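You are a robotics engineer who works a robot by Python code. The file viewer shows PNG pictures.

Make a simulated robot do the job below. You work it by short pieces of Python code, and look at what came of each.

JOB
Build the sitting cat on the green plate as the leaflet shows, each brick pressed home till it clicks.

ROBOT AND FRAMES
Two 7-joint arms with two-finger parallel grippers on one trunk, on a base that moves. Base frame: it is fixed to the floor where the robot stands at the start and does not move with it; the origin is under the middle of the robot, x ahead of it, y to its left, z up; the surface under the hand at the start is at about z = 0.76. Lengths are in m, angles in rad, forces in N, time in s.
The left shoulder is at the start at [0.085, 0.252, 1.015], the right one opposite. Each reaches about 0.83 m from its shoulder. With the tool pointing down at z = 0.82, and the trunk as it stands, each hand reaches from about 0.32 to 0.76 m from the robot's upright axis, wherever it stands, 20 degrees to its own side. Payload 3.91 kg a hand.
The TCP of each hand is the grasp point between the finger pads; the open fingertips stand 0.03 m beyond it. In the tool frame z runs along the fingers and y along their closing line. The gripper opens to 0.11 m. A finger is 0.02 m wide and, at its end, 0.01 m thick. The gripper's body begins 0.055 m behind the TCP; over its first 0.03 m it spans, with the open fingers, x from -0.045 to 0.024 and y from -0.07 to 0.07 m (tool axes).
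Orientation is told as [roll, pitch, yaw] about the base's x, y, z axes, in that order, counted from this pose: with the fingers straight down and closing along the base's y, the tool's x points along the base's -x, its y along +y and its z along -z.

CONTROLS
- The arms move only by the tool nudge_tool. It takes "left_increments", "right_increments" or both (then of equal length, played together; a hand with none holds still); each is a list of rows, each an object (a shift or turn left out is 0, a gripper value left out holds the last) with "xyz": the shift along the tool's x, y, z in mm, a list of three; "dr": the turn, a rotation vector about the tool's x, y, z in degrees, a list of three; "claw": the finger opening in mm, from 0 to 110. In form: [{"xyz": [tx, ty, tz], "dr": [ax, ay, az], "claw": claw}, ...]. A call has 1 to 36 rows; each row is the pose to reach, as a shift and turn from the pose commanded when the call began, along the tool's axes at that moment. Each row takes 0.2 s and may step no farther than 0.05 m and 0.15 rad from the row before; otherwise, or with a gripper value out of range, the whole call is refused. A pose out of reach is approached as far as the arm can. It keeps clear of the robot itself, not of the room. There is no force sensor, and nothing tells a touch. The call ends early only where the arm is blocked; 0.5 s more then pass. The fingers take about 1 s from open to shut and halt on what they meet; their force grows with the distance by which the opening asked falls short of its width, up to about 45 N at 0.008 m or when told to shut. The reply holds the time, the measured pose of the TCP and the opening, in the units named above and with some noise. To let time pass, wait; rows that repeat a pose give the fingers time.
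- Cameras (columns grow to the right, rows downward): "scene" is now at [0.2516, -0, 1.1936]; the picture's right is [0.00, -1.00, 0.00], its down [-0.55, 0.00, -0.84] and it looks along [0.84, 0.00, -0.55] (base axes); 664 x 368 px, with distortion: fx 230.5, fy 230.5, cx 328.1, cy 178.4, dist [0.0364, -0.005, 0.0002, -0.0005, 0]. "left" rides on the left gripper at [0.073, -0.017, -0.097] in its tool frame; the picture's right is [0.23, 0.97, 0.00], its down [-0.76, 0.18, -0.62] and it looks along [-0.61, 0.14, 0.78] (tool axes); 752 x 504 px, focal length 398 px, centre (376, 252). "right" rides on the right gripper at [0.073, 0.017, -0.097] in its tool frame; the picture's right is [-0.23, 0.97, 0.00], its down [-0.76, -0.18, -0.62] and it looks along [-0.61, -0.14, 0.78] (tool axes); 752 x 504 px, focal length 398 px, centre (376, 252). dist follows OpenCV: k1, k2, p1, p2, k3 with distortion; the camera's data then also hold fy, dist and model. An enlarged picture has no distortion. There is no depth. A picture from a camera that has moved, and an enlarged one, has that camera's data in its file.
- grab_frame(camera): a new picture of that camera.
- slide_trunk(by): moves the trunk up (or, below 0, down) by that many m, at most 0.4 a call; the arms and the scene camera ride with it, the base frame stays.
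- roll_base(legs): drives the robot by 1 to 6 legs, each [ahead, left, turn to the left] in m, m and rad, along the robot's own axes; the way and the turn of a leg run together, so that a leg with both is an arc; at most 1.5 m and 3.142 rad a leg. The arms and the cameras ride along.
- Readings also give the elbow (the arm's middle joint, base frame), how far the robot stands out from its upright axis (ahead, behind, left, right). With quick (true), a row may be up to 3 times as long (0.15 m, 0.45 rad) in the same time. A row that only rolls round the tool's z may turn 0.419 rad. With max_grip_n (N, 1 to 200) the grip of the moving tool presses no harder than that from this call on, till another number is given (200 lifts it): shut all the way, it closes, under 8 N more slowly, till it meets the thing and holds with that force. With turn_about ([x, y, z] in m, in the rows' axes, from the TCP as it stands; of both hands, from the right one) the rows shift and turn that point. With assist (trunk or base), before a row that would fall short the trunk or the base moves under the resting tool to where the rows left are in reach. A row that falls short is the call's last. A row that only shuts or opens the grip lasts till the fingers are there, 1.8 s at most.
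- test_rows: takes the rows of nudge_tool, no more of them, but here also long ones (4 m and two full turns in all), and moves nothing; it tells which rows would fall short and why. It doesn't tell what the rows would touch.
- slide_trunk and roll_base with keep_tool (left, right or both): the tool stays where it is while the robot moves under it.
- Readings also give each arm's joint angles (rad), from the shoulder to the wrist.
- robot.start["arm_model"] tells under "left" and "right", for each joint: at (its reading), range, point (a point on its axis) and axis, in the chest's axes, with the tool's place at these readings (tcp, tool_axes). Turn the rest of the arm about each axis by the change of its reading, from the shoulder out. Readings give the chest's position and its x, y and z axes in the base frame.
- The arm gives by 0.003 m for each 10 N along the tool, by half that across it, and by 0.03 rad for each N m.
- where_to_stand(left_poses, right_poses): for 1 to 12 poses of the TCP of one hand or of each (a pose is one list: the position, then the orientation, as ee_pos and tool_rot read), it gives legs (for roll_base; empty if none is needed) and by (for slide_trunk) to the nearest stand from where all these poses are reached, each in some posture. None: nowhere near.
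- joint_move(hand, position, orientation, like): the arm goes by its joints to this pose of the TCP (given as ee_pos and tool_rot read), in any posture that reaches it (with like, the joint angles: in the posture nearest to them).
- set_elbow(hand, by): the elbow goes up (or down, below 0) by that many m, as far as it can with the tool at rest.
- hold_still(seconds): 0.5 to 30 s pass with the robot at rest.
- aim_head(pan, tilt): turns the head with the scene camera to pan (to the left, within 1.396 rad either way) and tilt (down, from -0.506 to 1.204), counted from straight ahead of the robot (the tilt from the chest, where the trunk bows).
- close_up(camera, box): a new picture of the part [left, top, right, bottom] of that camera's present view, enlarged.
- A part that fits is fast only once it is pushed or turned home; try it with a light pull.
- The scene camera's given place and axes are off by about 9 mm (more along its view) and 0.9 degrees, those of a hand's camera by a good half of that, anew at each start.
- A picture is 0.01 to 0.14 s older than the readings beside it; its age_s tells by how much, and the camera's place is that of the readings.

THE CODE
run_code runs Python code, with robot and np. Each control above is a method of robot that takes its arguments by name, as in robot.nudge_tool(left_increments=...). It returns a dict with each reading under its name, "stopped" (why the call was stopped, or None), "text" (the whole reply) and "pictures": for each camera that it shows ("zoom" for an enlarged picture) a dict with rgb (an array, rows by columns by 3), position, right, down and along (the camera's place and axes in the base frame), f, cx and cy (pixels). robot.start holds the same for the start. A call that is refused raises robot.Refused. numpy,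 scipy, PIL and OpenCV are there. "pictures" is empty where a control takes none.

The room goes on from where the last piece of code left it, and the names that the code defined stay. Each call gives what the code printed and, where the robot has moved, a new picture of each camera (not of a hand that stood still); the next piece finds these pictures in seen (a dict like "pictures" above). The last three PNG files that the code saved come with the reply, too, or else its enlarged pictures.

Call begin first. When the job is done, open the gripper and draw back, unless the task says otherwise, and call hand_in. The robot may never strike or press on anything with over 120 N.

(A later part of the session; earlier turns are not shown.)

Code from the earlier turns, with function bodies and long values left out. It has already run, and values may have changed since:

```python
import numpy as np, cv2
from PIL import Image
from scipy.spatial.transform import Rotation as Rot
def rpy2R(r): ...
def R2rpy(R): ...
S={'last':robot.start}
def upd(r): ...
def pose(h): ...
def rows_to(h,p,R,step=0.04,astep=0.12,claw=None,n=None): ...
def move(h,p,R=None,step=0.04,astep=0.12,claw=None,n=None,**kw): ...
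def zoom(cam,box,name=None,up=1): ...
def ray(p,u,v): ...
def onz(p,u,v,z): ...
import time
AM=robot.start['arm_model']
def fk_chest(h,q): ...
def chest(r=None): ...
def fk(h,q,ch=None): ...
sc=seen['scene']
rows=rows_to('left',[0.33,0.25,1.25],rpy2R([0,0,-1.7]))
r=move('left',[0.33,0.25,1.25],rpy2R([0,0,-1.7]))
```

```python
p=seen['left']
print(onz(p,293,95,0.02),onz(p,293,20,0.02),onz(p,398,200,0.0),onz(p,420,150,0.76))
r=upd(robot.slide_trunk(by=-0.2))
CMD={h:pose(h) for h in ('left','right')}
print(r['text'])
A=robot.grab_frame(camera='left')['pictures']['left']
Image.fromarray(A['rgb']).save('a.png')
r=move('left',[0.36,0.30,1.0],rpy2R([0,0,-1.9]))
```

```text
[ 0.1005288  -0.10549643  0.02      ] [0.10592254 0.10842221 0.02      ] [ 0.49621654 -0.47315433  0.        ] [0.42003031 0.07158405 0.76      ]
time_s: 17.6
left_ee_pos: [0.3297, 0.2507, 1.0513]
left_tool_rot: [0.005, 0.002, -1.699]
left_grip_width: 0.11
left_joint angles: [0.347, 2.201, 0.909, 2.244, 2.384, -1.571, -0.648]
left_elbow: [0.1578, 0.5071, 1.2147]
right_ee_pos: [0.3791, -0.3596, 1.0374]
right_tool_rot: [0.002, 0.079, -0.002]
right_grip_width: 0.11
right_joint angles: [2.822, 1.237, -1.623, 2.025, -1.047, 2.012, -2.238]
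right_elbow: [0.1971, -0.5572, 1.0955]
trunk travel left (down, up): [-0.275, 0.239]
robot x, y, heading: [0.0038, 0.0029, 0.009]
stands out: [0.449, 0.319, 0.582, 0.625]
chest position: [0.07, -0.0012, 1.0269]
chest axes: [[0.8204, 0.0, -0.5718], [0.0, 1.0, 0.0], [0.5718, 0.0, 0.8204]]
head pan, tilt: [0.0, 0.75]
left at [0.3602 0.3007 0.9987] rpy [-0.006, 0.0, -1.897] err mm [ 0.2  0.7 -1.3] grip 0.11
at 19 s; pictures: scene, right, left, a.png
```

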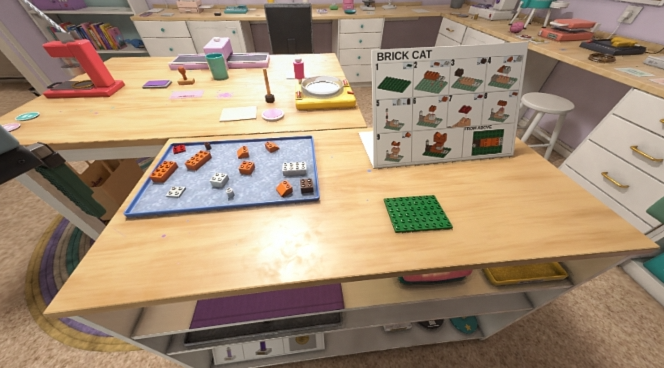

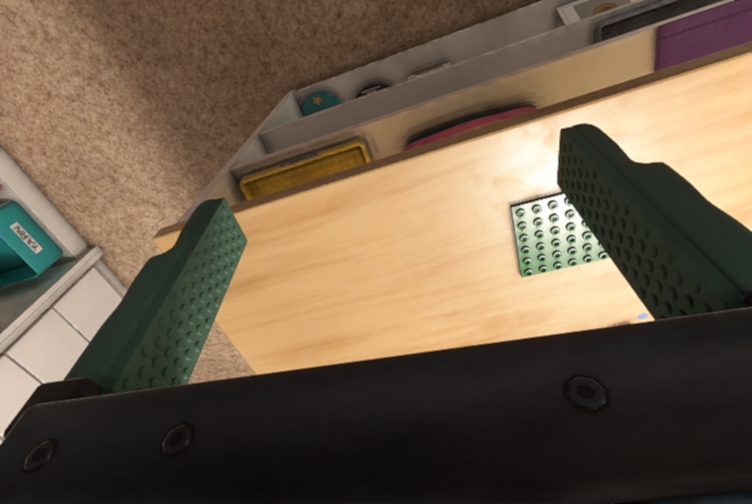

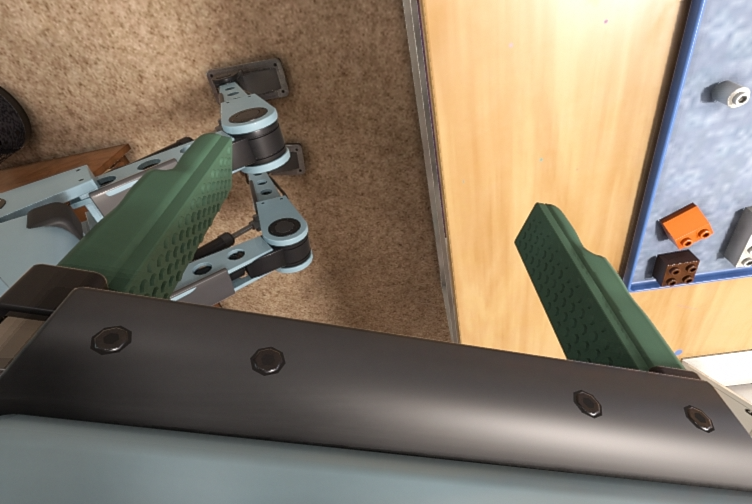

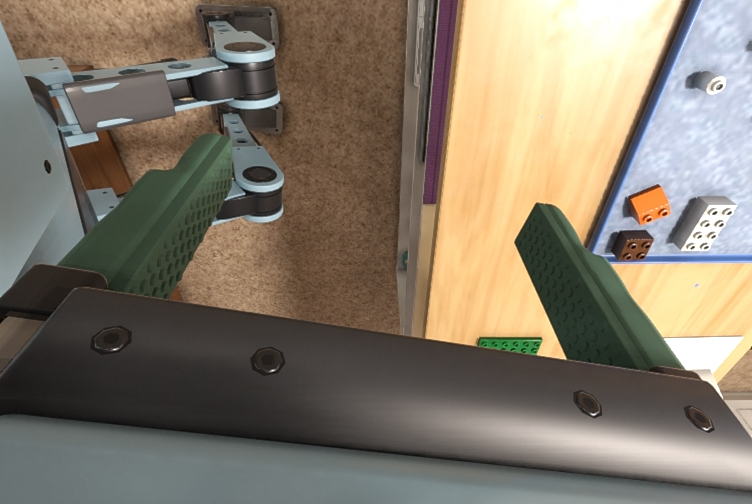

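```python
def tri(obs):
    Am=np.zeros((3,3));b=np.zeros(3)
    for p,u,v in obs:
        o,d=ray(p,u,v); M=np.eye(3)-np.outer(d,d); Am+=M; b+=M@o
    return np.linalg.solve(Am,b)
B=seen['left']
print(tri([(A,259,175),(B,284,228)]),tri([(A,244,48),(B,246,116)]))
for u,v,y in ((311,255,-0.11),(286,145,0.11)):
    o,d=ray(B,u,v); print(o+d*(y-o[1])/d[1])
from scipy.optimize import least_squares
def chest_at(bx,by,th,c=(0.066,0,1.027),pitch=0.609):
    Rz=Rot.from_euler('z',th).as_matrix()
    return Rz@np.array(c)+[bx,by,0], Rz@Rot.from_euler('y',pitch).as_matrix()
print(chest(), chest_at(0,0,0))
```

```text
[ 0.12466064 -0.08636625  0.40793351] [0.12093808 0.15569982 0.41936467]
[ 0.18696233 -0.11        0.47662856]
[0.18348086 0.11       0.44649193]
(array([ 0.0701, -0.0012,  1.0269]), array([[ 0.8204,  0.    ,  0.5719],
       [ 0.    ,  1.    ,  0.    ],
       [-0.5719,  0.    ,  0.8204]])) (array([0.066, 0.   , 1.027]), array([[ 0.82022048,  0.        ,  0.57204753],
       [ 0.        ,  1.        ,  0.        ],
       [-0.57204753,  0.        ,  0.82022048]]))
at 19 s; pictures: none, as the robot has not moved
```

```python
def ik(h,p,R,ch,q0=None,tries=6,margin=0.08,rng=np.random.default_rng(0)):
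    lo,hi=np.array(AM[h]['range']).T; lo=lo+margin; hi=hi-margin
    def f(q):
        pp,RR,_=fk(h,q,ch); return np.r_[(pp-p)*5,Rot.from_matrix(RR@R.T).as_rotvec()]
    best=None
    for t in range(tries):
        s=np.clip(q0,lo+1e-3,hi-1e-3) if (t==0 and q0 is not None) else rng.uniform(lo,hi)
        r=least_squares(f,s,bounds=(lo,hi),max_nfev=60)
        if best is None or r.cost<best.cost: best=r
        if r.cost<1e-8: break
    return best.x,np.sqrt(2*best.cost)
q0=np.array(S['last']['left_joint angles'])
T={'red':([0.82,0.445,0.795],0),'brr':([0.83,0.365,0.795],0),'s2':([0.83,0.175,0.795],-1.0),'br':([0.66,0.055,0.795],-1.5),'pl':([0.585,-0.25,0.80],-1.47),'plh':([0.58,-0.22,0.95],-1.47),'pl+':([0.585,-0.25,0.80],1.67),'pl+h':([0.58,-0.22,0.95],1.67)}
t0=time.time()
for st in ((0.15,0,0),(0.15,0,-0.2),(0.14,0,-0.4),(0.13,0.04,-0.6)):
    ch=chest_at(*st); print(st)
    for k,(p,yaw) in T.items():
        q,e=ik('left',np.array(p),rpy2R([0,0,yaw]),ch,q0,tries=3)
        print('  ',k,round(e,3),np.round(q,2),np.round(fk('left',q,ch)[2][3],2))
print(time.time()-t0)
```

```text
(0.15, 0, 0)
   red 0.0 [-0.92  2.49  1.29  0.73  1.78 -1.43  0.05] [0.51 0.43 1.02]
   brr 0.0 [ 2.38 -0.13  2.23  0.84 -2.17 -1.26 -0.55] [0.56 0.23 1.06]
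   s2 0.0 [ 2.05  0.29 -1.39  0.89 -1.75  1.6   2.73] [0.56 0.32 0.98]
   br 0.269 [ 2.52  0.28 -2.08  1.89 -1.57  1.09 -2.92] [0.55 0.32 1.11]
   pl 0.253 [ 2.14 -0.32 -1.62  1.28 -1.67  1.38 -2.92] [0.54 0.12 1.  ]
   plh 0.129 [ 2.52 -0.32 -1.57  1.16  1.91 -1.51  0.02] [0.52 0.12 1.12]
   pl+ 1.451 [-1.07  2.49  1.49  2.21 -1.83  0.74  0.14] [0.51 0.43 0.98]
   pl+h 1.321 [-0.75  2.49  1.57  2.24  1.63 -0.82 -2.92] [0.51 0.43 1.07]
(0.15, 0, -0.2)
   red 0.0 [-0.4   2.49 -0.04  1.07  2.78 -0.99 -0.19] [0.56 0.38 1.13]
   brr 0.001 [ 1.6   0.83 -0.58  1.18  0.98 -1.88  0.26] [0.54 0.42 0.91]
   s2 0.0 [-0.77  2.49  1.12  1.26  1.83 -1.31 -0.27] [0.59 0.35 1.06]
   br 0.0 [ 1.83  0.63 -1.23  1.91  1.34 -1.78 -0.1 ] [0.58 0.35 0.93]
   pl 0.066 [ 2.05 -0.23 -1.49  1.23 -1.75  1.62 -2.92] [0.57 0.07 0.98]
   plh 0.014 [ 2.38 -0.18 -1.43  1.22  1.73 -1.74  0.16] [0.57 0.08 1.08]
   pl+ 1.102 [-1.07  2.49  1.52  2.13  1.35 -0.88 -2.9 ] [0.59 0.35 0.98]
   pl+h 0.056 [ 2.56 -0.12 -1.66  1.33 -1.18  1.5   0.15] [0.57 0.1  1.14]
(0.14, 0, -0.4)
   red 0.0 [-0.09  1.96  0.13  1.2   2.12 -1.15  0.07] [0.53 0.44 1.1 ]
   brr 0.0 [-0.32  1.92  0.56  1.32  1.89 -1.25  0.34] [0.54 0.44 1.07]
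   s2 0.0 [-0.43  2.28  0.61  1.46  2.01 -1.11 -0.28] [0.6  0.34 1.11]
   br 0.0 [-0.29  2.44  0.6   2.08  1.84 -0.93 -0.06] [0.6  0.3  1.16]
   pl 0.283 [ 1.62 -0.13 -0.87  1.29 -2.36  1.93  2.92] [0.55 0.03 0.86]
   plh 0.644 [-0.69  2.49  1.57  2.03  1.79 -1.2   0.31] [0.63 0.26 1.09]
   pl+ 0.283 [ 1.62 -0.13 -0.87  1.29  0.79 -1.93  2.92] [0.55 0.03 0.86]
   pl+h 0.164 [ 2.89 -0.07 -2.23  1.33  2.59 -1.28  2.92] [0.54 0.05 1.22]
(0.13, 0.04, -0.6)
   red 0.0 [ 0.14  1.31  0.71  1.34  1.29 -1.73  0.2 ] [0.52 0.48 0.94]
   brr 0.0 [ 0.35  1.4   0.37  1.46  1.39 -1.66  0.43] [0.54 0.47 0.96]
   s2 0.0 [-0.1   2.4  -0.05  1.59  2.42 -0.81 -0.43] [0.62 0.29 1.18]
   br 0.006 [ 1.54  1.11 -0.92  2.16  1.38 -1.78  0.04] [0.62 0.36 0.93]
   pl 0.0 [ 2.18  0.23 -1.65  1.48 -1.56  1.49 -2.77] [0.64 0.05 1.01]
   plh 0.432 [-0.69  2.49  1.57  1.91  1.8  -1.36  0.4 ] [0.67 0.2  1.09]
   pl+ 0.0 [ 2.22  0.22 -1.71  1.48 -1.52  1.45  0.37] [0.64 0.05 1.03]
   pl+h 0.219 [ 2.89  0.05 -2.35  1.34  2.62 -1.29  2.92] [0.56 0.05 1.22]
11.727070331573486
at 19 s; pictures: none, as the robot has not moved
```

```python
r=upd(robot.aim_head(pan=-1.35,tilt=0.7)); PR=r['pictures']['scene']; Image.fromarray(PR['rgb']).resize((1328,736)).save('a.png')
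r=upd(robot.aim_head(pan=1.35,tilt=0.7)); PL=r['pictures']['scene']; Image.fromarray(PL['rgb']).resize((1328,736)).save('b.png')
r=upd(robot.aim_head(pan=0,tilt=0.75))
```

```text
Traceback (most recent call last):
  File "code13", line 2, in <module>
    r=upd(robot.aim_head(pan=-1.35,tilt=0.7)); PR=r['pictures']['scene']; Image.fromarray(PR['rgb']).resize((1328,736)).save('a.png')
                                                  ~~~~~~~~~~~~~^^^^^^^^^
KeyError: 'scene'
at 20 s; pictures: scene
```

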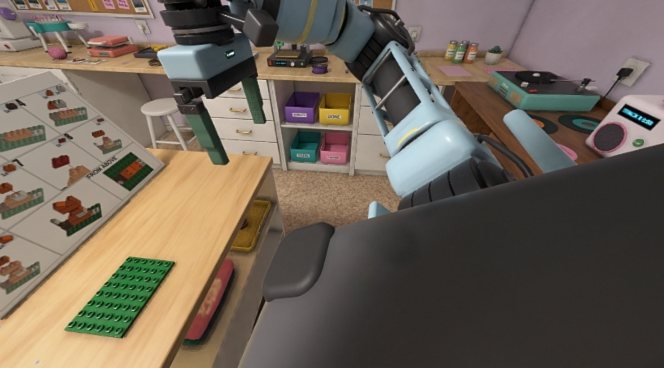

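```python
def frame(cam): return robot.grab_frame(camera=cam)['pictures'][cam]
PR=seen['scene']
for uv,z in (((280,169),0),((385,176),0),((456,84),0.75),((490,125),0.75),((456,84),0.65),((490,125),0.65),((456,84),0.85),((490,125),0.85)):
    print(uv,np.round(onz(PR,*uv,z),3))
r=upd(robot.aim_head(pan=1.35,tilt=0.7)); PL=frame('scene'); Image.fromarray(PL['rgb']).save('b.png')
r=upd(robot.aim_head(pan=0,tilt=0.75))
print(onz(A,183,297,0.0), onz(A,68,105,0))
```

```text
(280, 169) [ 0.898 -1.493  0.   ]
(385, 176) [ 0.039 -1.591  0.   ]
(456, 84) [-0.226 -1.534  0.75 ]
(490, 125) [-0.264 -1.049  0.75 ]
(456, 84) [-0.319 -1.868  0.65 ]
(490, 125) [-0.365 -1.271  0.65 ]
(456, 84) [-0.134 -1.201  0.85 ]
(490, 125) [-0.163 -0.828  0.85 ]
[-0.33416461 -0.8992566   0.        ] [-0.50539814 -0.14290358  0.        ]
at 25 s; pictures: scene, b.png
```

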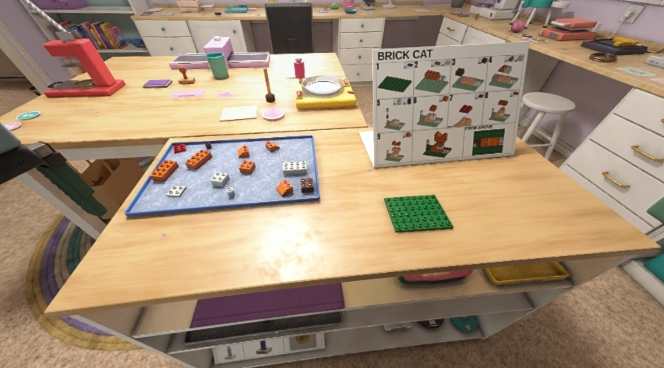

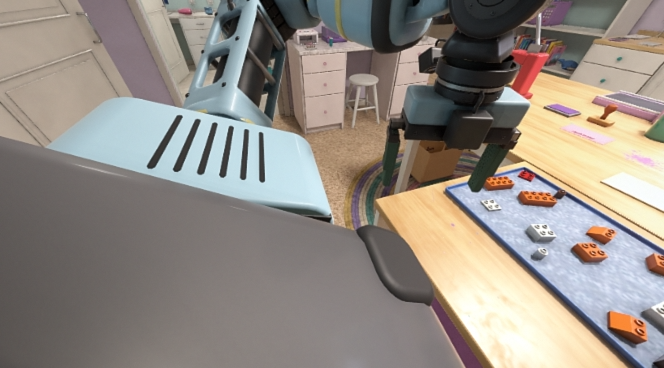

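```python
def ik_near(h,p,R,ch,q0,w=0.02):
    lo,hi=np.array(AM[h]['range']).T
    mid=(lo+hi)/2; half=(hi-lo)/2
    def f(q):
        pp,RR,_=fk(h,q,ch); return np.r_[(pp-p)*20,4*Rot.from_matrix(RR@R.T).as_rotvec(),w*((q-mid)/half)**3]
    r=least_squares(f,np.clip(q0,lo+1e-3,hi-1e-3),bounds=(lo,hi),max_nfev=80)
    return r.x,np.linalg.norm(r.fun[:6])
for st in ((0.11,-0.45,0.1),(0.11,-0.52,0.1),(0.11,-0.45,-0.1)):
    ch=chest_at(*st); print(st)
    for p,yaw in (([0.575,-0.15,0.80],-1.47),([0.585,-0.25,0.80],-1.47),([0.58,-0.22,0.97],-1.47),([0.58,-0.22,0.85],0.1),([0.58,-0.22,0.85],1.67)):
        q,e=ik_near('left',np.array(p),rpy2R([0,0,yaw]),ch,q0)
        print('  ',p,yaw,round(e,3),np.round(q,2),np.round(fk('left',q,ch)[2][3],2))
```

```text
(0.11, -0.45, 0.1)
   [0.575, -0.15, 0.8] -1.47 0.0 [-0.57  2.31  0.99  1.94  1.72 -1.22 -0.56] [0.37 0.06 1.09]
   [0.585, -0.25, 0.8] -1.47 0.0 [-0.72  2.53  1.19  1.89  1.69 -1.28 -0.34] [0.43 0.   1.07]
   [0.58, -0.22, 0.97] -1.47 0.0 [-0.38  2.46  1.25  1.83  2.02 -1.53 -0.5 ] [0.38 0.02 1.16]
   [0.58, -0.22, 0.85] 0.1 0.0 [-0.58  2.45  1.17  1.93  1.79 -1.33  1.15] [0.4  0.03 1.11]
   [0.58, -0.22, 0.85] 1.67 1.474 [-0.35  2.57  0.88  2.18  1.54 -1.06 -3.  ] [ 0.4  -0.01  1.17]
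(0.11, -0.52, 0.1)
   [0.575, -0.15, 0.8] -1.47 0.0 [-0.47  2.19  0.85  1.89  1.75 -1.2  -0.76] [0.34 0.01 1.1 ]
   [0.585, -0.25, 0.8] -1.47 0.0 [-0.63  2.38  1.06  1.91  1.71 -1.24 -0.5 ] [ 0.39 -0.03  1.09]
   [0.58, -0.22, 0.97] -1.47 0.0 [-0.28  2.33  1.11  1.82  2.02 -1.52 -0.67] [ 0.35 -0.02  1.16]
   [0.58, -0.22, 0.85] 0.1 0.0 [-0.49  2.31  1.03  1.92  1.81 -1.31  0.97] [ 0.37 -0.01  1.11]
   [0.58, -0.22, 0.85] 1.67 1.767 [-0.1   2.57  0.47  2.27  1.39 -0.74 -3.  ] [ 0.36 -0.07  1.22]
(0.11, -0.45, -0.1)
   [0.575, -0.15, 0.8] -1.47 0.0 [-0.25  2.04  0.63  2.13  1.68 -1.18 -0.51] [0.39 0.07 1.1 ]
   [0.585, -0.25, 0.8] -1.47 0.0 [-0.52  2.27  0.95  2.1   1.68 -1.2  -0.25] [0.46 0.01 1.1 ]
   [0.58, -0.22, 0.97] -1.47 0.0 [-0.11  2.21  0.98  2.02  2.05 -1.5  -0.45] [0.4  0.03 1.17]
   [0.58, -0.22, 0.85] 0.1 0.0 [-0.34  2.18  0.9   2.13  1.79 -1.28  1.21] [0.42 0.03 1.12]
   [0.58, -0.22, 0.85] 1.67 1.25 [-0.03  2.5   0.45  2.34  1.57 -0.84 -3.  ] [ 0.42 -0.04  1.22]
at 25 s; pictures: none, as the robot has not moved
```

```python
def sync():
    for h in ('left','right'): CMD[h]=pose(h)
r=upd(robot.roll_base(legs=[[0.11,-0.15,0],[0,-0.37,0]]))
print(r['text']); sync()
r=upd(robot.aim_head(pan=0.6,tilt=0.8))
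```

```text
time_s: 30.5
left_ee_pos: [0.4674, -0.2126, 1.0003]
left_tool_rot: [-0.005, 0.0, -1.9]
left_grip_width: 0.11
left_joint angles: [0.246, 2.046, 0.817, 2.253, 2.168, -1.588, -0.935]
left_elbow: [0.2748, 0.0247, 1.1689]
right_ee_pos: [0.4853, -0.8725, 1.0368]
right_tool_rot: [0.003, 0.08, -0.007]
right_grip_width: 0.11
right_joint angles: [2.82, 1.237, -1.625, 2.026, -1.049, 2.012, -2.238]
right_elbow: [0.3017, -1.0699, 1.0975]
trunk travel left (down, up): [-0.276, 0.239]
robot x, y, heading: [0.1038, -0.5115, -0.004]
stands out: [0.45, 0.319, 0.615, 0.625]
chest position: [0.1769, -0.5119, 1.0268]
chest axes: [[0.8204, -0.004, -0.5718], [0.0045, 1.0, -0.0005], [0.5718, -0.0021, 0.8204]]
head pan, tilt: [0.002, 0.75]
at 32 s; pictures: scene, right, left
```

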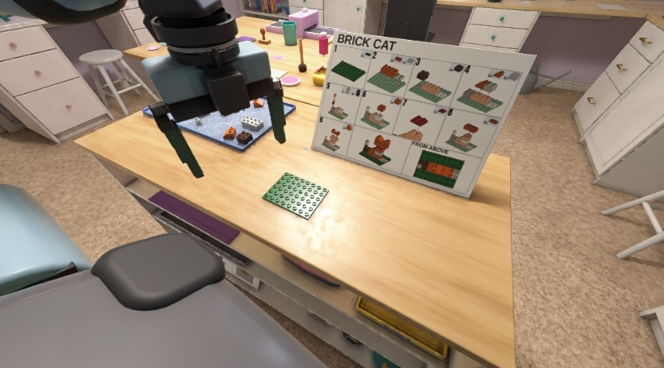

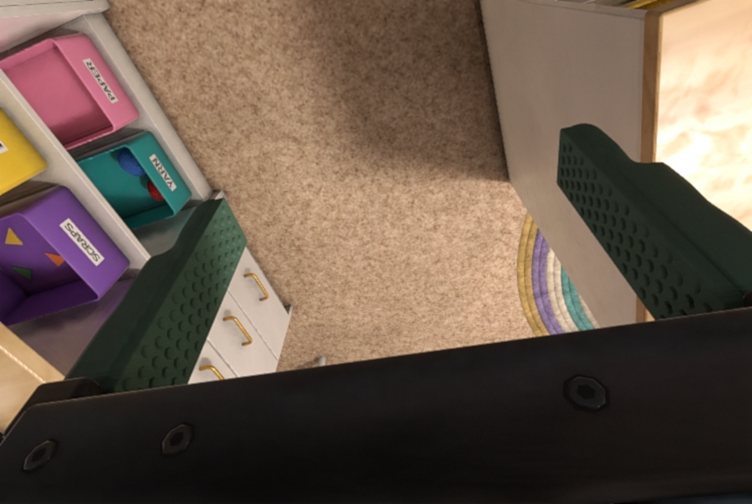

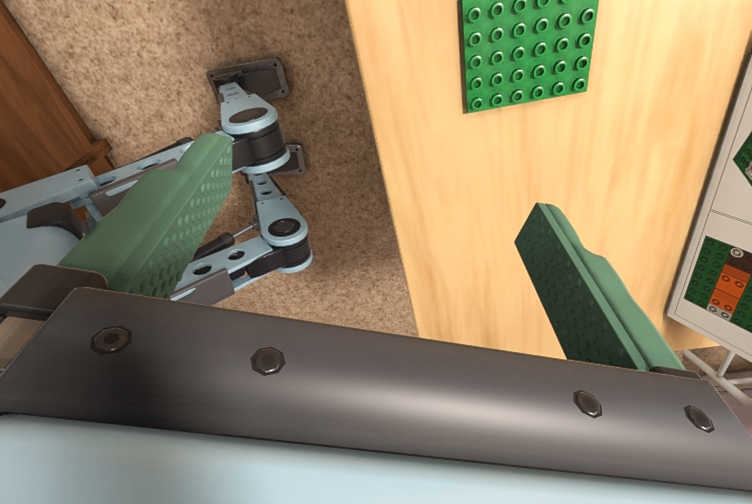

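```python
YAW=-1.47
r=move('left',[0.575,-0.18,0.95],rpy2R([0,0,YAW]))
r=move('left',[0.575,-0.19,0.86],rpy2R([0,0,YAW]))
p=zoom('left',[250,20,520,230],'a.png'); print({a:b for a,b in p.items() if a!='rgb'},p['rgb'].shape)
```

```text
left at [ 0.5752 -0.1815  0.9515] rpy [-0.003, 0.0, -1.466] err mm [ 0.2 -1.5  1.5] grip 0.11
left at [ 0.5747 -0.1923  0.8606] rpy [-0.001, 0.0, -1.468] err mm [-0.3 -2.3  0.6] grip 0.11
{'position': array([ 0.5509, -0.1202,  0.9574]), 'right': array([ 0.9459,  0.3246, -0.0026]), 'down': array([ 0.2552, -0.7391,  0.6233]), 'along': array([ 0.2004, -0.5902, -0.782 ]), 'f': 954.4, 'cx': 354.4, 'cy': 556.8, 'age_s': 0.03} (504, 752, 3)
at 34 s; pictures: scene, left, a.png
```

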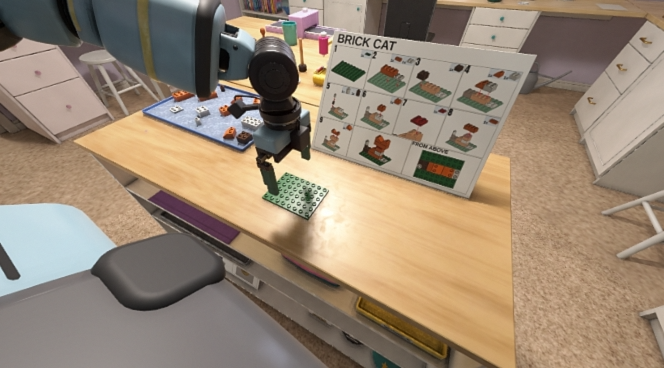

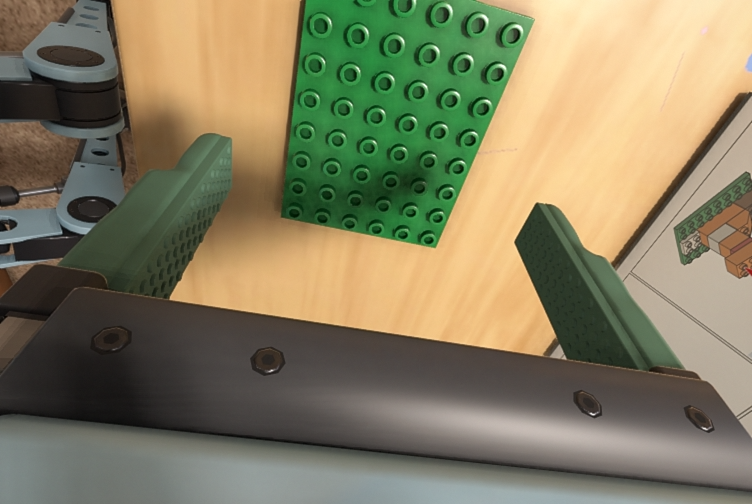

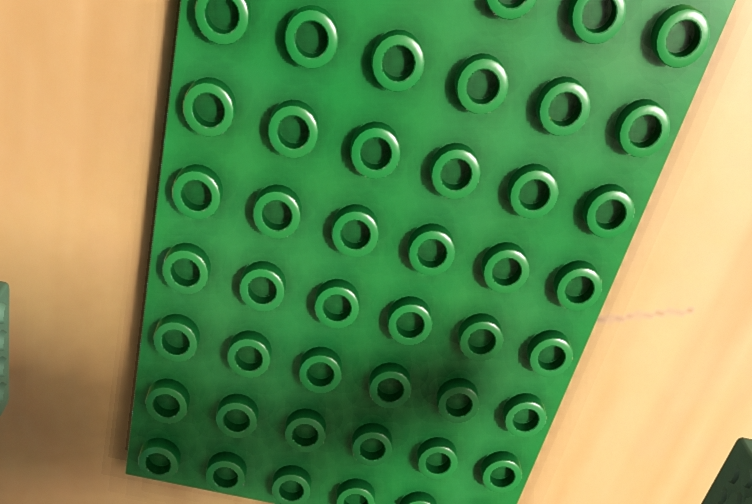

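```python
def proj(p,X):
    X=np.atleast_2d(X)-p['position']; z=X@p['along']
    return np.c_[p['cx']+p['f']*(X@p['right'])/z, p['cy']+p.get('fy',p['f'])*(X@p['down'])/z]
def camT(p): 
    T=np.eye(4); T[:3,:3]=np.c_[p['right'],p['down'],p['along']]; T[:3,3]=p['position']; return T
def mkT(p,R):
    T=np.eye(4); T[:3,:3]=R; T[:3,3]=p; return T
for i in range(4):
    r=robot.grab_frame(camera='left'); p=r['pictures']['left']
    print(r.get('left_ee_pos'),r.get('left_tool_rot'),p['position'],p['along'],r['time_s'])
print(r.keys())
```

```text
Traceback (most recent call last):
  File "code18", line 11, in <module>
    print(r.get('left_ee_pos'),r.get('left_tool_rot'),p['position'],p['along'],r['time_s'])
                                                                               ~^^^^^^^^^^
KeyError: 'time_s'
at 34 s; pictures: none, as the robot has not moved
```

```python
print(r.keys(), r['text'])
for i in range(4):
    p=frame('left'); print(p['position'],p['along'],p['right'])
for i in range(4):
    r=upd(robot.hold_still(seconds=0.5)); print(r['left_ee_pos'],r['left_tool_rot'],r['left_grip_width'],r['left_joint angles'],r['chest position'],r['robot x, y, heading'])
p=frame('left')
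Tt=mkT(*pose('left')); X=np.linalg.inv(Tt)@camT(p); print(np.round(X,4))
```

```text
dict_keys(['stopped', 'text', 'taken', 'pictures']) taken
[ 0.5509 -0.1202  0.9574] [ 0.2004 -0.5902 -0.782 ] [ 0.9459  0.3246 -0.0026]
[ 0.5509 -0.1202  0.9574] [ 0.2004 -0.5902 -0.782 ] [ 0.9459  0.3246 -0.0026]
[ 0.5509 -0.1202  0.9574] [ 0.2004 -0.5902 -0.782 ] [ 0.9459  0.3246 -0.0026]
[ 0.5509 -0.1202  0.9574] [ 0.2004 -0.5902 -0.782 ] [ 0.9459  0.3246 -0.0026]
[0.5747, -0.1923, 0.861] [-0.001, 0.001, -1.468] 0.11 [-0.133, 2.201, 0.63, 2.026, 1.906, -1.196, -0.665] [0.1741, -0.5128, 1.0284] [0.1038, -0.5118, -0.004]
[0.5748, -0.1922, 0.8611] [-0.001, 0.001, -1.468] 0.11 [-0.131, 2.201, 0.63, 2.026, 1.906, -1.196, -0.665] [0.1742, -0.5128, 1.0284] [0.1038, -0.5118, -0.004]
[0.5748, -0.1922, 0.8611] [-0.001, 0.001, -1.468] 0.11 [-0.131, 2.201, 0.63, 2.026, 1.906, -1.196, -0.665] [0.1742, -0.5128, 1.0284] [0.1038, -0.5118, -0.004]
[0.5748, -0.1922, 0.8611] [-0.001, 0.001, -1.468] 0.11 [-0.133, 2.201, 0.63, 2.026, 1.906, -1.196, -0.665] [0.1742, -0.5128, 1.0284] [0.1038, -0.5118, -0.004]
[[ 0.226  -0.7602 -0.6091  0.0744]
 [ 0.9741  0.1771  0.1403 -0.0165]
 [ 0.0013 -0.6251  0.7806 -0.0966]
 [ 0.      0.      0.      1.    ]]
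at 36 s; pictures: scene
```

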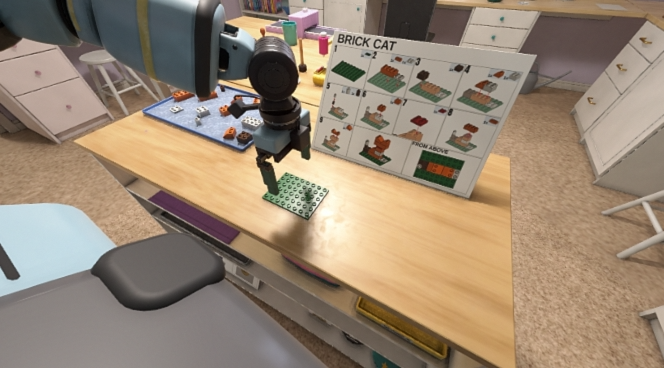

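```python
PC=np.array([0.578,-0.2,0.765])
def bbox_zoom(cam,pts,pad=12,name=None,up=1,p=None):
    p=p or frame(cam); uv=proj(p,pts); H,W=p['rgb'].shape[:2]
    l,t=uv.min(0)-pad; r_,b=uv.max(0)+pad
    l,t,r_,b=max(0,l),max(0,t),min(W,r_),min(H,b)
    return zoom(cam,[l,t,r_,b],name,up)
def plate_pts():
    return np.array([[0.62,-0.13,0.765],[0.635,-0.265,0.765],[0.535,-0.27,0.765],[0.52,-0.135,0.765]])
CAL=[]
def cal_view(yaw,roll,pitch,dist,off=(0,0)):
    R=rpy2R([0,0,yaw])@Rot.from_euler('xy',[roll,pitch]).as_matrix()
    # plate centre on the ray through pixel (385,165)
    Tc=np.array([[0.228,-0.761,-0.607,0.073],[0.974,0.179,0.141,-0.017],[0,-0.623,0.782,-0.097],[0,0,0,1]])
    d=np.array([(385+off[0]-376)/398,(160+off[1]-252)/398,1]); d/=np.linalg.norm(d)
    pt=Tc[:3,:3]@d*dist+Tc[:3,3]
    p=PC-R@pt
    low=min((p+R@np.array([x,y,0.03]))[2] for x in (-.01,.01) for y in (-.07,.07))
    assert low>0.80,low
    move('left',p,R); r=upd(robot.hold_still(seconds=0.5))
    f=frame('left'); z=bbox_zoom('left',plate_pts(),p=f)
    CAL.append(dict(f=f,z=z,T=mkT(*pose('left')),q=r['left_joint angles']))
for a in [(-1.47,0,0,0.23),(-1.47,0,0,0.30),(-1.47,0,-0.3,0.24),(-1.47,0.25,0,0.25),(-1.47,-0.25,0,0.25),(-2.1,0,0,0.23),(-0.8,0,0,0.23),(0.0,0,0,0.23),(-0.4,0,0,0.3),(-1.47,0,0.2,0.24),(-1.47,0,0,0.215)]:
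    cal_view(*a)
W=np.vstack([np.hstack([cv2.resize(CAL[min(i*4+j,len(CAL)-1)]['z']['rgb'],(376,252)) for j in range(4)]) for i in range(3)])
Image.fromarray(W).save('a.png')
```

```text
left at [ 0.5668 -0.1803  0.8744] rpy [-0.001, 0.0, -1.468] err mm [ 1.3 -1.6 -1.1] grip 0.11
left at [ 0.5544 -0.1534  0.9392] rpy [0.002, -0.004, -1.467] err mm [ 0.  -2.7  0.6] grip 0.11
left at [ 0.5612 -0.1402  0.8706] rpy [-0.001, -0.303, -1.47] err mm [ 0.7  0.6 -0.7] grip 0.11
left at [ 0.5961 -0.1689  0.8923] rpy [-0.255, 0.0, -1.468] err mm [ 1.7 -1.4 -0.3] grip 0.11
left at [ 0.5304 -0.1748  0.8882] rpy [0.253, 0.0, -1.467] err mm [-0.7 -0.9  1.8] grip 0.11
left at [ 0.5822 -0.1759  0.875 ] rpy [-0.002, -0.003, -2.099] err mm [ 1.7 -0.4 -0.5] grip 0.11
left at [ 0.5551 -0.1924  0.8735] rpy [0.003, -0.002, -0.8] err mm [ 0.1 -1.3 -2. ] grip 0.11
left at [ 0.5569 -0.2111  0.8748] rpy [-0.004, -0.005, 0.0] err mm [ 1.3 -0.8 -0.7] grip 0.11
left at [ 0.5247 -0.1977  0.9378] rpy [0.001, -0.005, -0.396] err mm [ 1.3 -0.7 -0.8] grip 0.11
left at [ 0.5678 -0.1987  0.8857] rpy [-0.001, 0.194, -1.471] err mm [ 1.4  0.2 -1.7] grip 0.11
left at [ 0.5679 -0.1851  0.8629] rpy [0.0, 0.002, -1.472] err mm [-0.  -0.4  1. ] grip 0.11
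at 58 s; pictures: scene, left, a.png
```

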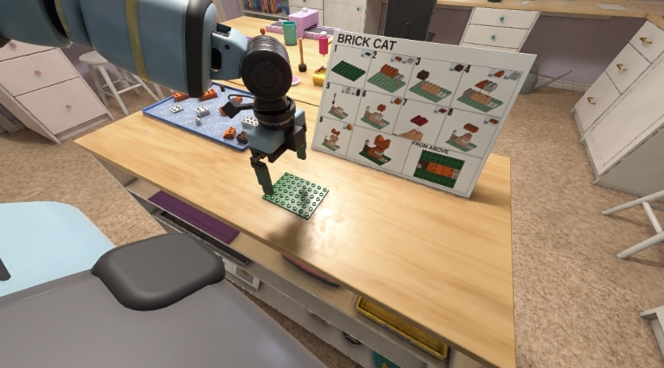

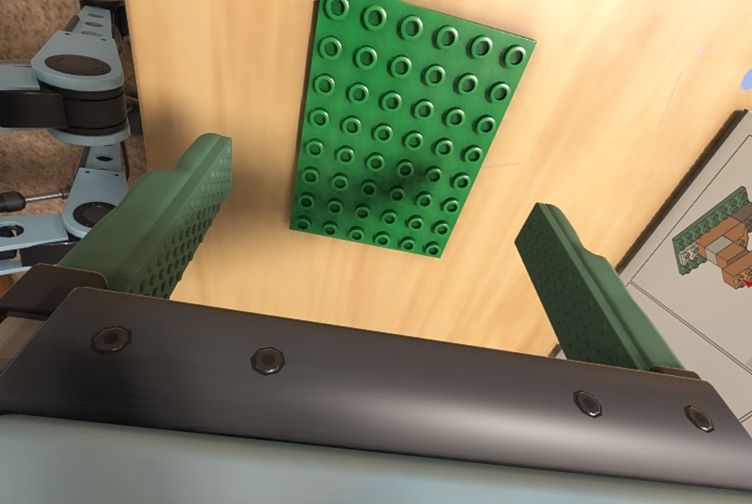

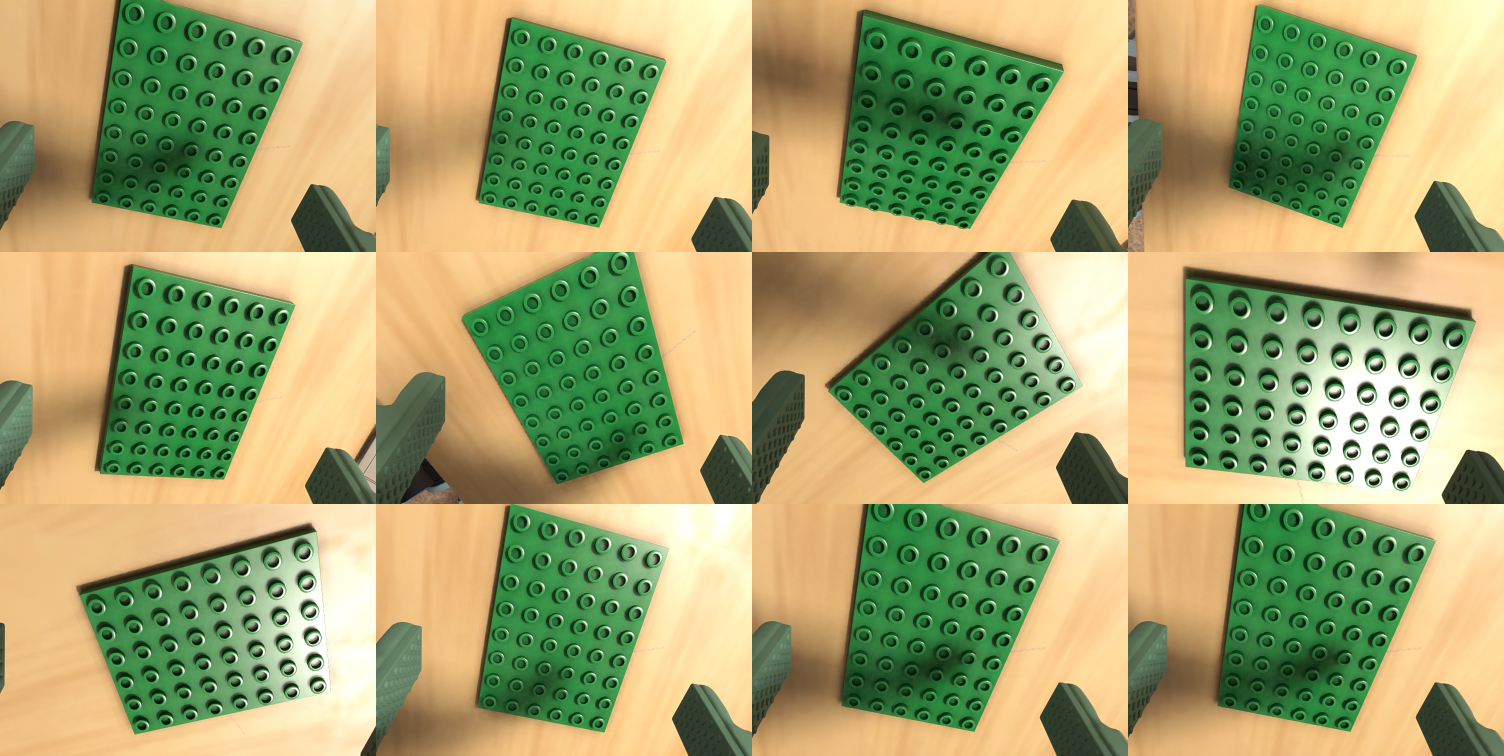

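```python
from scipy.ndimage import map_coordinates, gaussian_filter
G=dict(pitch=0.016,ro=0.0048,ri=0.0030,hs=0.0040,gap=0.0001,H=0.0192,Hp=0.0064,lip=0.0034)
def poly_planes(V,F):
    c=V.mean(0); pl=[]
    for f in F:
        n=np.cross(V[f[1]]-V[f[0]],V[f[2]]-V[f[0]]); n/=np.linalg.norm(n)
        if n@(c-V[f[0]])>0: n=-n
        pl.append(np.r_[n,n@V[f[0]]])
    return np.array(pl)
def prism(prof,y0,y1):
    n=len(prof); V=np.array([[x,y0,z] for x,z in prof]+[[x,y1,z] for x,z in prof])
    F=[list(range(n)),list(range(n,2*n))]+[[i,(i+1)%n,(i+1)%n+n,i+n] for i in range(n)]
    E=[(i,(i+1)%n) for i in range(n)]+[(i+n,(i+1)%n+n) for i in range(n)]+[(i,i+n) for i in range(n)]
    return V,F,E
def cylplanes(c,r,z0,z1,n=14):
    a=np.arange(n)*2*np.pi/n; N=np.c_[np.cos(a),np.sin(a),0*a]
    return np.vstack([np.c_[N,N[:,:2]@c+r*np.cos(np.pi/n)],[0,0,1,z1],[0,0,-1,-z0]])
def circ(c,r,z,n):
    a=np.arange(n)*2*np.pi/n
    return np.c_[c[0]+r*np.cos(a),c[1]+r*np.sin(a),z+0*a],np.c_[-np.sin(a),np.cos(a),0*a]
def model(kind,nx=2,ny=2,h=None,ds=0.0015,nc=20):
    # origin: centre of the underside. slope: studs at +x, low edge at -x
    s=G['pitch']; h=h or G['H']; P=[];Tn=[];K=[];occ=[]
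    a,b=nx*s/2-G['gap'],ny*s/2-G['gap']
    studs=[((i-(nx-1)/2)*s,(j-(ny-1)/2)*s) for i in range(nx) for j in range(ny)]
    if kind=='round':
        for z in (0,h):
            p,t=circ((0,0),a,z,48); P.append(p);Tn.append(t);K+=[0 if z else 3]*48
        occ.append(cylplanes(np.zeros(2),a,0,h,24))
    else:
        prof=[(-a,0),(a,0),(a,h),(-a,h)] if kind=='box' else [(-a,0),(a,0),(a,h),(0,h),(-a,G['lip'])]
        if kind=='slope': studs=[c for c in studs if c[0]>0]
        V,F,E=prism(prof,-b,b); occ.append(poly_planes(V,F))
        for i,j in E:
            L=np.linalg.norm(V[j]-V[i]); n=max(2,int(L/ds)); t=(np.arange(n)+.5)/n
            P.append(V[i]+t[:,None]*(V[j]-V[i])); Tn.append(np.tile((V[j]-V[i])/L,(n,1))); K+=[3 if max(V[i][2],V[j][2])<1e-6 else 0]*n
    for c in studs:
        for k,r in ((1,G['ri']),(2,G['ro'])):
            p,t=circ(c,r,h+G['hs'],nc); P.append(p);Tn.append(t);K+=[k]*nc
        occ.append(cylplanes(np.array(c),G['ro'],h,h+G['hs']))
    return dict(P=np.vstack(P),T=np.vstack(Tn),K=np.array(K),occ=occ,kind=kind,h=h,a=a,b=b)
def tp(T,P): return P@T[:3,:3].T+T[:3,3]
def tplanes(T,pl):
    n=pl[:,:3]@T[:3,:3].T; return np.c_[n,pl[:,3]+n@T[:3,3]]
def combine(items):
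    return dict(P=np.vstack([tp(T,m['P']) for m,T in items]),T=np.vstack([m['T']@T[:3,:3].T for m,T in items]),K=np.concatenate([m['K'] for m,T in items]),
                occ=[tplanes(T,o) for m,T in items for o in m['occ']],I=np.concatenate([np.full(len(m['K']),i) for i,(m,T) in enumerate(items)]))
def hidden(P,o,occ,shrink=0.00008):
    D=o-P; hid=np.zeros(len(P),bool)
    for pl in occ:
        num=(pl[:,3]-shrink)[None]-P@pl[:,:3].T; den=D@pl[:,:3].T
        with np.errstate(divide='ignore',invalid='ignore'): t=num/den
        t0=np.max(np.where(den<0,t,0),1); t1=np.min(np.where(den>0,t,1),1)
        hid|=np.maximum(t0,0)<t1
    return hid
def pj(p,Pc): return np.c_[p['cx']+p['f']*Pc[:,0]/Pc[:,2],p['cy']+p['f']*Pc[:,1]/Pc[:,2]]
def visible(m,T,p,occ_cam=(),kinds=(0,1,2,3)):
    Ti=np.linalg.inv(T); P=m['P'];Tn=m['T'];K=m['K']
    if m.get('kind')=='round':
        o=Ti[:3,3]; d=np.hypot(o[0],o[1]); a0=np.arctan2(o[1],o[0]); da=np.arccos(min(1,m['a']/d)); zz=np.linspace(.001,m['h']-.001,14)
        for a in (a0-da,a0+da):
            P=np.vstack([P,np.c_[m['a']*np.cos(a)+0*zz,m['a']*np.sin(a)+0*zz,zz]]); Tn=np.vstack([Tn,np.tile([0,0,1.],(14,1))]); K=np.r_[K,[0]*14]
    uv=pj(p,tp(T,P)); H,W=p['rgb'].shape[:2]
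    ok=(uv[:,0]>4)&(uv[:,0]<W-5)&(uv[:,1]>4)&(uv[:,1]<H-5)&np.isin(K,kinds)
    P,Tn,K=P[ok],Tn[ok],K[ok]
    ok=~hidden(P,Ti[:3,3],m['occ'])
    P,Tn,K=P[ok],Tn[ok],K[ok]
    if len(occ_cam):
        ok=~hidden(tp(T,P),np.zeros(3),occ_cam,0); P,Tn,K=P[ok],Tn[ok],K[ok]
    return P,Tn,K
def prep(p):
    if 'lg' not in p: p['lg']=gaussian_filter(np.sqrt(p['rgb'].astype(float)+4),(0.8,0.8,0))
    return p['lg']
def edges(p,T,P,Tn,rng):
    im=prep(p); uv=pj(p,tp(T,P)); t=pj(p,tp(T,P+Tn*1e-4))-uv; t/=np.linalg.norm(t,axis=1)[:,None]+1e-12; n=np.c_[-t[:,1],t[:,0]]
    s=np.arange(-rng-1,rng+1.01,0.5); prof=0
    for k in (-1.5,0,1.5):
        xy=uv[:,None]+n[:,None]*s[None,:,None]+t[:,None]*k
        prof=prof+np.stack([map_coordinates(im[...,c],[xy[...,1],xy[...,0]],order=1,mode='nearest') for c in range(3)],-1)/3
    g=np.linalg.norm(prof[:,2:]-prof[:,:-2],axis=2); s=s[1:-1]
    pk=np.zeros_like(g,bool); pk[:,1:-1]=(g[:,1:-1]>=g[:,:-2])&(g[:,1:-1]>g[:,2:])
    sc=g*pk*np.exp(-0.5*(s/(0.8*rng))**2); i=np.clip(sc.argmax(1),1,len(s)-2); ar=np.arange(len(i))
    a,b,c=g[ar,i-1],g[ar,i],g[ar,i+1]; d=s[i]+0.5*np.clip(0.5*(a-c)/np.minimum(a-2*b+c,-1e-9),-1,1)
    w=np.clip((b-0.08)/0.5,0,1)*(sc.max(1)>0)
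    return uv+n*d[:,None],n,w,d
def dT(x): return mkT(x[:3],Rot.from_rotvec(x[3:]).as_matrix())
def fit(m,T,pics,rngs=(12,8,5,3,2,2),free=(0,1,2,3,4,5),occ_cam=(),kinds=(0,1,2,3),prior=None):
    # T: object in the (true) camera frame; pics all from the same camera place
    free=list(free); T0=T.copy()
    for rg in rngs:
        D=[]
        for p in pics:
            P,Tn,K=visible(m,T,p,occ_cam,kinds)
            if len(P)==0: continue
            q,n,w,d=edges(p,T,P,Tn,rg); D.append((p,P,q,n,w,K))
        def res(y):
            x=np.zeros(6); x[free]=y*np.array([1e-3]*3+[1e-2]*3)[free]; TT=T@dT(x)
            return np.concatenate([((pj(p,tp(TT,P))-q)*n).sum(1)*np.sqrt(w) for p,P,q,n,w,K in D])
        r=least_squares(res,np.zeros(len(free)),loss='cauchy',f_scale=max(0.6,rg/4))
        x=np.zeros(6); x[free]=r.x*np.array([1e-3]*3+[1e-2]*3)[free]; T=T@dT(x)
    w=np.concatenate([d[4] for d in D]); e=np.abs(r.fun[w>0.3])/np.sqrt(w[w>0.3])
    return T,dict(n=int((w>0.3).sum()),of=len(w),med=round(float(np.median(e)),2),inl=round(float(((np.abs(r.fun)/np.sqrt(w+1e-9)<1)&(w>0.15)).mean()),2)),D
def draw(p,items,name=None,up=2,occ_cam=()):
    im=cv2.resize(p['rgb'],None,fx=up,fy=up,interpolation=cv2.INTER_CUBIC)
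    for it in items:
        m,T,col=it[:3]; P,_,_=visible(m,T,p,it[3] if len(it)>3 else occ_cam)
        for u,v in (pj(p,tp(T,P))+.5)*up-.5: cv2.circle(im,(int(round(u*8)),int(round(v*8))),9,col,-1,cv2.LINE_AA,3)
    if name: Image.fromarray(im).save(name)
    return im
def Rz(a): return Rot.from_euler('z',a).as_matrix()
MP=model('box',8,6,G['Hp'])
z=CAL[1]['z']
obj=np.array([[-.064,-.048,.0064],[-.064,.048,.0064],[.064,.048,.0064],[.064,-.048,.0064]])
img=np.array([[511-376,18],[666-376,59],[598-376,227],[480-376,200]],float)*2
Kz=np.array([[z['f'],0,z['cx']],[0,z['f'],z['cy']],[0,0,1]])
ok,rv,tv=cv2.solvePnP(obj,img,Kz,None); T=mkT(tv.ravel(),cv2.Rodrigues(rv)[0])
T,info,D=fit(MP,T,[z],rngs=(5,4,3,2,2),kinds=(0,1,2)); print(info); print(np.round(camT(z)@T,4))
draw(z,[(MP,T,(255,0,255))],'a.png')
zoom('left',[330,50,455,134],'b.png',2)
```

```text
{'n': 2060, 'of': 2226, 'med': 0.53, 'inl': 0.61}
[[ 8.7600e-02  9.9610e-01  4.0000e-04  5.8150e-01]
 [-9.9620e-01  8.7700e-02 -8.0000e-04 -1.9400e-01]
 [-8.0000e-04 -4.0000e-04  1.0001e+00  7.5440e-01]
 [ 0.0000e+00  0.0000e+00  0.0000e+00  1.0000e+00]]
at 58 s; pictures: a.png, b.png
```

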